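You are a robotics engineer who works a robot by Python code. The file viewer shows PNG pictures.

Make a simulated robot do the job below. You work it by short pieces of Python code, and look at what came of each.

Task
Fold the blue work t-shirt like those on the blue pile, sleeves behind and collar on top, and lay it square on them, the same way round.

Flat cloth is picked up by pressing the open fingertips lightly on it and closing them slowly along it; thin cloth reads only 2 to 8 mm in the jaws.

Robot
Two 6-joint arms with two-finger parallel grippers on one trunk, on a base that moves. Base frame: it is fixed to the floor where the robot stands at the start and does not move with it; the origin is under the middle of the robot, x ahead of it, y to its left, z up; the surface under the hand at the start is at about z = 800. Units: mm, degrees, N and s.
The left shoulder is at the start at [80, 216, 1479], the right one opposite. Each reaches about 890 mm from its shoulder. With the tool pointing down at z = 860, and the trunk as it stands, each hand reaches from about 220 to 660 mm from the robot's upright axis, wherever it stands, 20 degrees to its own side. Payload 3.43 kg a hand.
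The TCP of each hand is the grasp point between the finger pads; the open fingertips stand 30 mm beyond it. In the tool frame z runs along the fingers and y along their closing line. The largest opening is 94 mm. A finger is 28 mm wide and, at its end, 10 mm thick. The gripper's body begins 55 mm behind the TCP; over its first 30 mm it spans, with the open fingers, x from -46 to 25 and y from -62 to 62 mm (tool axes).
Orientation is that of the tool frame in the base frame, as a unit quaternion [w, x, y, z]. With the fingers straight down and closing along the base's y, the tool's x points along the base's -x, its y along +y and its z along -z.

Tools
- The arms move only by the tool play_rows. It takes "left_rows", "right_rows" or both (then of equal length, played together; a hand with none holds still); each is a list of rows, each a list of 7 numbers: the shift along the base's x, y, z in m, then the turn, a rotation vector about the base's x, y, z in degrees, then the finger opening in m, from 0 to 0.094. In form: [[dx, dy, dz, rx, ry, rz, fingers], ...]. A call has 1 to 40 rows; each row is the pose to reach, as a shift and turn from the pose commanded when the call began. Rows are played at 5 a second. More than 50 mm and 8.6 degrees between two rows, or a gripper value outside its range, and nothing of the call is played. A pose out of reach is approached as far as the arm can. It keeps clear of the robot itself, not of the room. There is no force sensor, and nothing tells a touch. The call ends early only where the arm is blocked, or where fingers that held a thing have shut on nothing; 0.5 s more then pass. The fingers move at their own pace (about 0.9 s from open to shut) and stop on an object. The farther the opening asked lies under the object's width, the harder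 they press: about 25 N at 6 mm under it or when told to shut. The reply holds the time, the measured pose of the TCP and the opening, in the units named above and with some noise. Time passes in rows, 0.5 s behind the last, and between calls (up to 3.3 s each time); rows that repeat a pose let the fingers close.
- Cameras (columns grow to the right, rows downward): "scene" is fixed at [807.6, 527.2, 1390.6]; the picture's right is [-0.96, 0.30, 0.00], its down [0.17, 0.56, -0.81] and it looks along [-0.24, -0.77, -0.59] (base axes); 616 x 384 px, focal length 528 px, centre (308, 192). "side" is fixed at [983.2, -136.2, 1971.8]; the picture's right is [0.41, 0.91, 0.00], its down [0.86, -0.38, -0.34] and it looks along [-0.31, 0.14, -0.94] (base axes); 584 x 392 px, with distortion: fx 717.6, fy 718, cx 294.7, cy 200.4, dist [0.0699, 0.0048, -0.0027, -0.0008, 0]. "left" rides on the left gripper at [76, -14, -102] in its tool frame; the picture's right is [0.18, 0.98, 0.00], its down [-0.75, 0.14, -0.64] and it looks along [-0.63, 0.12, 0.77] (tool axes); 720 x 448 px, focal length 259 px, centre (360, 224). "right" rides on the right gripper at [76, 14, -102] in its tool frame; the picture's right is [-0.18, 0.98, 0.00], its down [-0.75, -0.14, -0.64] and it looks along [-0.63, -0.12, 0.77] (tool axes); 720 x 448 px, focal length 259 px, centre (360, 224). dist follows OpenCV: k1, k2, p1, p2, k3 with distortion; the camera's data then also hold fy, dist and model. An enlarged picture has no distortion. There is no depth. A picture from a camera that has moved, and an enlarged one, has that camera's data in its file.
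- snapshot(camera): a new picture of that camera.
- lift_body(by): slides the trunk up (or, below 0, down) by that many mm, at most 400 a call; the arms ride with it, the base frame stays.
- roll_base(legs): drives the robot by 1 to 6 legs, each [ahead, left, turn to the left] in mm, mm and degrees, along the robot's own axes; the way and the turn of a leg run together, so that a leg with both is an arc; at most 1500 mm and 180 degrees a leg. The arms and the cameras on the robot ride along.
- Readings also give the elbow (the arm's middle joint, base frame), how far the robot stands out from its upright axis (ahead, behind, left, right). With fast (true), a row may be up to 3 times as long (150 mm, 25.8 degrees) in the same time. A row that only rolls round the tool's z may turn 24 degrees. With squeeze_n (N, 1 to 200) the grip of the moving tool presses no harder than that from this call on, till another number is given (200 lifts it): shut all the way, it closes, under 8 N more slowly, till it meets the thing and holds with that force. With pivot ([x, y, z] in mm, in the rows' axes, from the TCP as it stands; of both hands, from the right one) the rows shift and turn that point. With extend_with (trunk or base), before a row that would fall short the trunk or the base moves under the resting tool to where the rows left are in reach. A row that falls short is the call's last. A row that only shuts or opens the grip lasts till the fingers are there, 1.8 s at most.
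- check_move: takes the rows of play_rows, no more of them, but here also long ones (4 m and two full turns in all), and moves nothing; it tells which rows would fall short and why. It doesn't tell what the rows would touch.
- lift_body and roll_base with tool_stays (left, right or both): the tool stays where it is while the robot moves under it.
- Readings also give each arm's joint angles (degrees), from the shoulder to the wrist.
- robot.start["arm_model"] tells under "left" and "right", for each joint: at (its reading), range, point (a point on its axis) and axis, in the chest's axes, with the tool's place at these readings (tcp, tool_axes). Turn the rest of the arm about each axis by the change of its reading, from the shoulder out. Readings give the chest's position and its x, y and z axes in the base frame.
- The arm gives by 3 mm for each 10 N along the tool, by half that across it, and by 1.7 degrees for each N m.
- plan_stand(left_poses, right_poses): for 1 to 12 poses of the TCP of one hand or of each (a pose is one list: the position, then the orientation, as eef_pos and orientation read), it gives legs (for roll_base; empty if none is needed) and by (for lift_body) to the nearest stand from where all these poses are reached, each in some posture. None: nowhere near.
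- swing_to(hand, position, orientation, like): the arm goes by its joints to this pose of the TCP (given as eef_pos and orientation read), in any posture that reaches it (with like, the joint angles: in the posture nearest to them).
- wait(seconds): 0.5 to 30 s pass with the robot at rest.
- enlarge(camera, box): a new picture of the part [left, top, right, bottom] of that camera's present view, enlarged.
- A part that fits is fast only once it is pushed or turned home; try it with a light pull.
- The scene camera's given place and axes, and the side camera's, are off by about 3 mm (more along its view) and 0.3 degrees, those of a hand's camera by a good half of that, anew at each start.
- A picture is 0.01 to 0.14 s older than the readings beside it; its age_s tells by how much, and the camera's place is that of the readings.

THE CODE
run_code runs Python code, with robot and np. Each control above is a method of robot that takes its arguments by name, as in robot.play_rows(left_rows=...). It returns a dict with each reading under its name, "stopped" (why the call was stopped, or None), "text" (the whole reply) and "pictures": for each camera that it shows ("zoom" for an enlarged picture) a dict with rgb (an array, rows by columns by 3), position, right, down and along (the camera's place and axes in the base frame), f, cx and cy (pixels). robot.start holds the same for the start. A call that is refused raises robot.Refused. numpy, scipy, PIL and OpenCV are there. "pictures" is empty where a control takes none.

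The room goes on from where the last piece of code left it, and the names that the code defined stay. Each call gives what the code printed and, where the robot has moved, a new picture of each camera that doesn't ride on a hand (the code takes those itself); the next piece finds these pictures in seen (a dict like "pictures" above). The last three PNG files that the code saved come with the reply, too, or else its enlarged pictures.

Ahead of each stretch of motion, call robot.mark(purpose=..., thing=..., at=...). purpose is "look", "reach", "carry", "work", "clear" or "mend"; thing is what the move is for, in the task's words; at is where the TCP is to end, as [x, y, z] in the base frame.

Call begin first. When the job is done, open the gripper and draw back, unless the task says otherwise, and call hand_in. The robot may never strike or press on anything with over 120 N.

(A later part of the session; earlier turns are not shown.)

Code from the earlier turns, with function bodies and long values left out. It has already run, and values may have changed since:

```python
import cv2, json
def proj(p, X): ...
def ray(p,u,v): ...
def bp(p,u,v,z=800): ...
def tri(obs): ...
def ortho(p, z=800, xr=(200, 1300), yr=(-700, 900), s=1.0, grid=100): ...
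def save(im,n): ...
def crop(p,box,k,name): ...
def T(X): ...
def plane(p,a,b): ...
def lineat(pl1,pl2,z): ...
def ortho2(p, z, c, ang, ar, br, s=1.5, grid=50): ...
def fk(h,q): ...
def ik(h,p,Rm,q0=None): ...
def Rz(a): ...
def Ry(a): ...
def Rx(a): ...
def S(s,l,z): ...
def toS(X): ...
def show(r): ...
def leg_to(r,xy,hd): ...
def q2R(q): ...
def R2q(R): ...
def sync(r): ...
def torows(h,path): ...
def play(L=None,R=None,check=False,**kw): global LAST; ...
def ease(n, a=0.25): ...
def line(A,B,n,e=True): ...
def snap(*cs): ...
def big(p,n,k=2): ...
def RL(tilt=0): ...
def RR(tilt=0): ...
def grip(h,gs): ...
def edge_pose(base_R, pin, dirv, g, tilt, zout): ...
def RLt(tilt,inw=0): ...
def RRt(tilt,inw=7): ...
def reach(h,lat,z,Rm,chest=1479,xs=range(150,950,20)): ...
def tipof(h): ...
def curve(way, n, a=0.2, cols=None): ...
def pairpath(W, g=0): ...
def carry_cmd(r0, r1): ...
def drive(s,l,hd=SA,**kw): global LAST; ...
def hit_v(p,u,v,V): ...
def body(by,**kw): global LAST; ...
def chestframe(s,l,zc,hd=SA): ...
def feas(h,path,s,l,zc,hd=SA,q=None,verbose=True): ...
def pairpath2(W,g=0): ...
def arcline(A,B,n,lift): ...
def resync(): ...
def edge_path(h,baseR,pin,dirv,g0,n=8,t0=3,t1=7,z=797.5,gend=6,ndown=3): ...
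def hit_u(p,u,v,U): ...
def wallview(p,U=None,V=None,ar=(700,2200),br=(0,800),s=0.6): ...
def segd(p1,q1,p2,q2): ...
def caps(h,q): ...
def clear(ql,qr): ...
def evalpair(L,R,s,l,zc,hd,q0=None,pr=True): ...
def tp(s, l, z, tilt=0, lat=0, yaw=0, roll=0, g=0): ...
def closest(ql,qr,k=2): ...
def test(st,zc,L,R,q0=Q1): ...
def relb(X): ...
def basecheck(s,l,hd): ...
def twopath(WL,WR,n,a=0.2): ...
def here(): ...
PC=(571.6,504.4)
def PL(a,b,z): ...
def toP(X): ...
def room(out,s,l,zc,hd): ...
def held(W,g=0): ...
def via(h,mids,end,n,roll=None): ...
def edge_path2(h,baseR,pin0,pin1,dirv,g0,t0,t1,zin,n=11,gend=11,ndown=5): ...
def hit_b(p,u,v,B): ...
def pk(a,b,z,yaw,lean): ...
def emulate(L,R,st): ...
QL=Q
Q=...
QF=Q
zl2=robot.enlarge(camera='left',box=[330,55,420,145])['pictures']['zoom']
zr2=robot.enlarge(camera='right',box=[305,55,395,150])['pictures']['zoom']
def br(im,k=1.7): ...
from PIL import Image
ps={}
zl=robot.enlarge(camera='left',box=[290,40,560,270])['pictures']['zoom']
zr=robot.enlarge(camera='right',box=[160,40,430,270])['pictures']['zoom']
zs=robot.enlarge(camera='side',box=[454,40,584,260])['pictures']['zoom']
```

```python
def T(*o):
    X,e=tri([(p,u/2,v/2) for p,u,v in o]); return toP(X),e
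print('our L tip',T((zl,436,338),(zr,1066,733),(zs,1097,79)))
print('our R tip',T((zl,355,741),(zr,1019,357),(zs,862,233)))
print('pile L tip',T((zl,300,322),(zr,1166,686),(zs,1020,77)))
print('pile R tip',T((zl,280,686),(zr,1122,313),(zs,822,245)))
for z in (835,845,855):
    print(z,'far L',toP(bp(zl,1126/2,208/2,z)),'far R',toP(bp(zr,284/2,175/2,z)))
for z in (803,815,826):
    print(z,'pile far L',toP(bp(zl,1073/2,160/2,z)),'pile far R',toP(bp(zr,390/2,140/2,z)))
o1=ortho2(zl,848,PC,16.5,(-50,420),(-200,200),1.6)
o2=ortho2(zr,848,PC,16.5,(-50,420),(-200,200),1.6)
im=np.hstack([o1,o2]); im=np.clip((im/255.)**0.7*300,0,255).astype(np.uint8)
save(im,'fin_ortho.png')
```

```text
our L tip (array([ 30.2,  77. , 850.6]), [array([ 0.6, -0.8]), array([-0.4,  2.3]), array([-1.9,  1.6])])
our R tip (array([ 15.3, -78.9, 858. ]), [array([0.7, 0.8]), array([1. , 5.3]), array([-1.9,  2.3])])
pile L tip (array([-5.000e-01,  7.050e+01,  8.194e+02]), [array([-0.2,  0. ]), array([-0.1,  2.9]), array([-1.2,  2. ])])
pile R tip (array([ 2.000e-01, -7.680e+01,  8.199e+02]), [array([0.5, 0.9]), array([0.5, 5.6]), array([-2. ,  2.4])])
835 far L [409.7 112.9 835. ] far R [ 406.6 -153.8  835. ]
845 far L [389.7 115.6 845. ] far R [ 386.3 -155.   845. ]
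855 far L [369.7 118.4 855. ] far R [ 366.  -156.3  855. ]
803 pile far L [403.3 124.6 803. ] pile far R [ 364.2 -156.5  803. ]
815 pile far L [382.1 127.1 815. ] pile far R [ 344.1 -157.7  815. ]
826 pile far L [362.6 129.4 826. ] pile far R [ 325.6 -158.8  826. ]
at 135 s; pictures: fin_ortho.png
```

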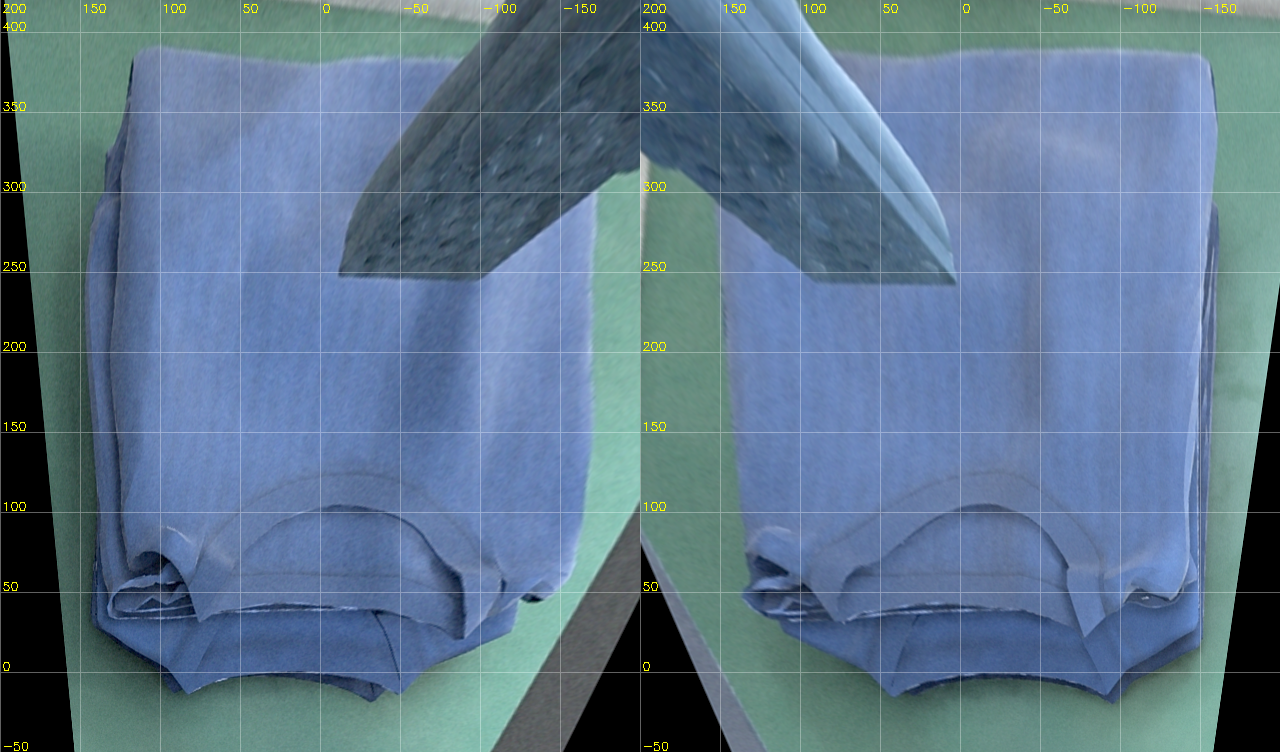

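```python
print(type(QF), list(QF.keys()) if isinstance(QF,dict) else len(QF))
def lst(x,pre=''):
    if isinstance(x,dict) and 'rgb' in x: print(pre,x['rgb'].shape,toP(x['position']),round(x['f'],1)); return
    if isinstance(x,dict):
        for k,v in x.items(): lst(v,pre+'/'+str(k))
    elif isinstance(x,(list,tuple)):
        for k,v in enumerate(x): 
            if isinstance(v,(dict,list,tuple)): lst(v,pre+'/'+str(k))
for k in list(globals().keys())[-70:]:
    v=globals()[k]
    if isinstance(v,dict) and k not in('__builtins__',):
        try: lst(v,k)
        except Exception as e: pass
```

```text
<class 'dict'> ['left', 'right', 'side']
QP/scene (384, 616, 3) [ 232.8  -45.2 1390.6] 527.5
QP/side (392, 584, 3) [ 212.7 -731.1 1971.8] 717.6
QP/left (448, 720, 3) [ 147.8 -182.4 1001.2] 259.4
QP/right (448, 720, 3) [ -50.5 -241.3  996.5] 259.4
QP2/left (448, 720, 3) [ 109.6 -118.6 1001.6] 259.4
QP2/right (448, 720, 3) [ -57.2 -241.2  996. ] 259.4
QG/left (448, 720, 3) [ -50.8 -251.3  969. ] 259.4
QG/right (448, 720, 3) [ 311.9 -307.2 1012. ] 259.4
Q2_/side (392, 584, 3) [ 212.7 -731.1 1971.8] 717.6
QS/left (448, 720, 3) [ -27.6 -175.6 1186.6] 259.4
QS/right (448, 720, 3) [ 250.4 -430.7 1261.6] 259.4
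QT/left (448, 720, 3) [ 212.9  188.  1174. ] 259.4
QT/right (448, 720, 3) [ 207.4 -187.2 1172.2] 259.4
QL/left (448, 720, 3) [-35.6 189.4 923.2] 259.4
QL/right (448, 720, 3) [ -45.  -185.9  922.2] 259.4
QL/side (392, 584, 3) [ 212.7 -731.1 1971.8] 717.6
zl (448, 720, 3) [-136.1  188.2 1107.9] 505.2
zr (448, 720, 3) [-144.7 -187.2 1106.5] 505.2
zs (391, 584, 3) [ 212.7 -731.1 1971.8] 1286.2
QF/left (448, 720, 3) [-136.1  188.2 1107.9] 259.4
QF/right (448, 720, 3) [-144.7 -187.2 1106.5] 259.4
QF/side (392, 584, 3) [ 212.7 -731.1 1971.8] 717.6
zl2 (448, 720, 3) [-136.1  188.2 1107.9] 1291.2
zr2 (448, 720, 3) [-144.7 -187.2 1106.5] 1223.2
ps/scene (384, 616, 3) [ 232.8  -45.2 1390.6] 527.5
ps/side (392, 584, 3) [ 212.7 -731.1 1971.8] 717.6
ps/left (448, 720, 3) [-136.1  188.2 1107.9] 259.4
ps/right (448, 720, 3) [-144.7 -187.2 1106.5] 259.4
at 135 s; pictures: none, as the robot has not moved
```

```python
ims=[]
for c in ('left','right'):
    p=QL[c]; k=3
    im=np.ascontiguousarray(cv2.resize(np.clip((p['rgb']/255.)**0.7*280,0,255).astype(np.uint8),None,fx=k,fy=k,interpolation=cv2.INTER_CUBIC))
    zc={'left':zl,'right':zr}[c]; uv={'left':(563,104),'right':(142,87.5)}[c]
    pts=[]
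    for z in (835,845,855,865):
        X=bp(zc,*uv,z); q=proj(p,X)*k; pts.append(q)
        cv2.circle(im,tuple(int(t) for t in q),3,(255,255,0),-1); cv2.putText(im,str(z),(int(q[0])+5,int(q[1])),0,.4,(255,0,0),1)
    m=np.mean(pts,0).astype(int)
    x0=max(0,min(im.shape[1]-700,m[0]-350)); y0=max(0,min(im.shape[0]-600,m[1]-300))
    ims.append(im[y0:y0+600,x0:x0+700])
save(np.hstack(ims),'far.png')
```

```text
at 135 s; pictures: far.png
```

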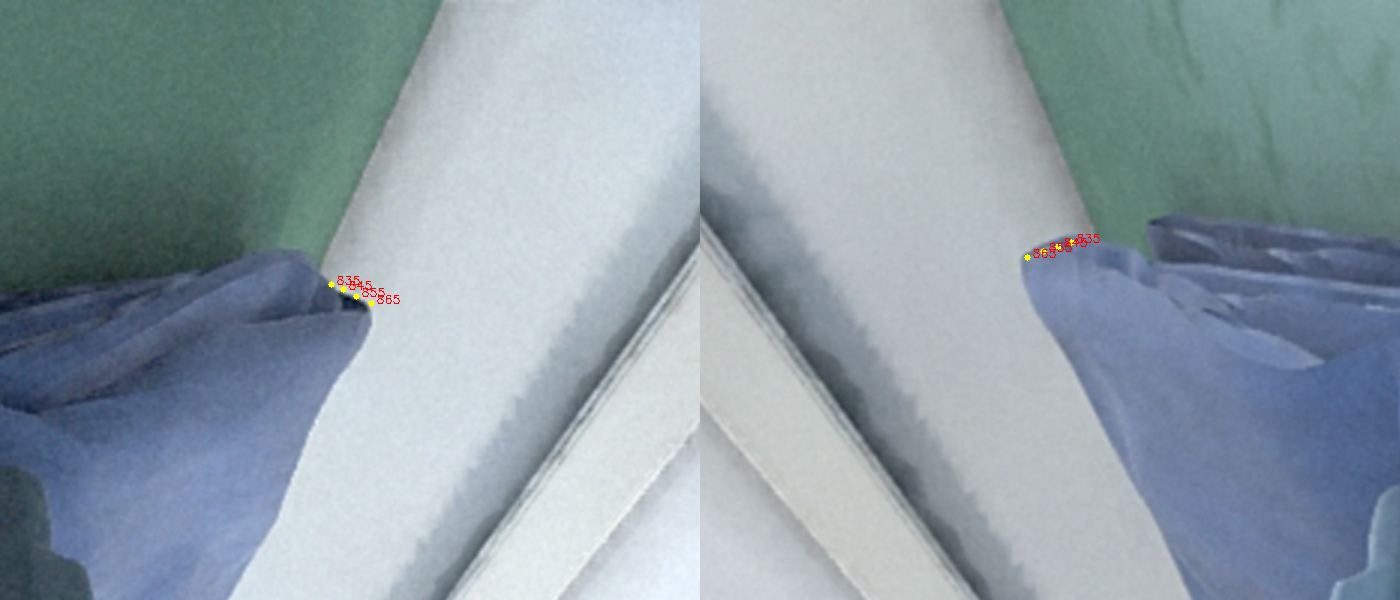

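Request:
hand_in()

```text
Handed in.
```

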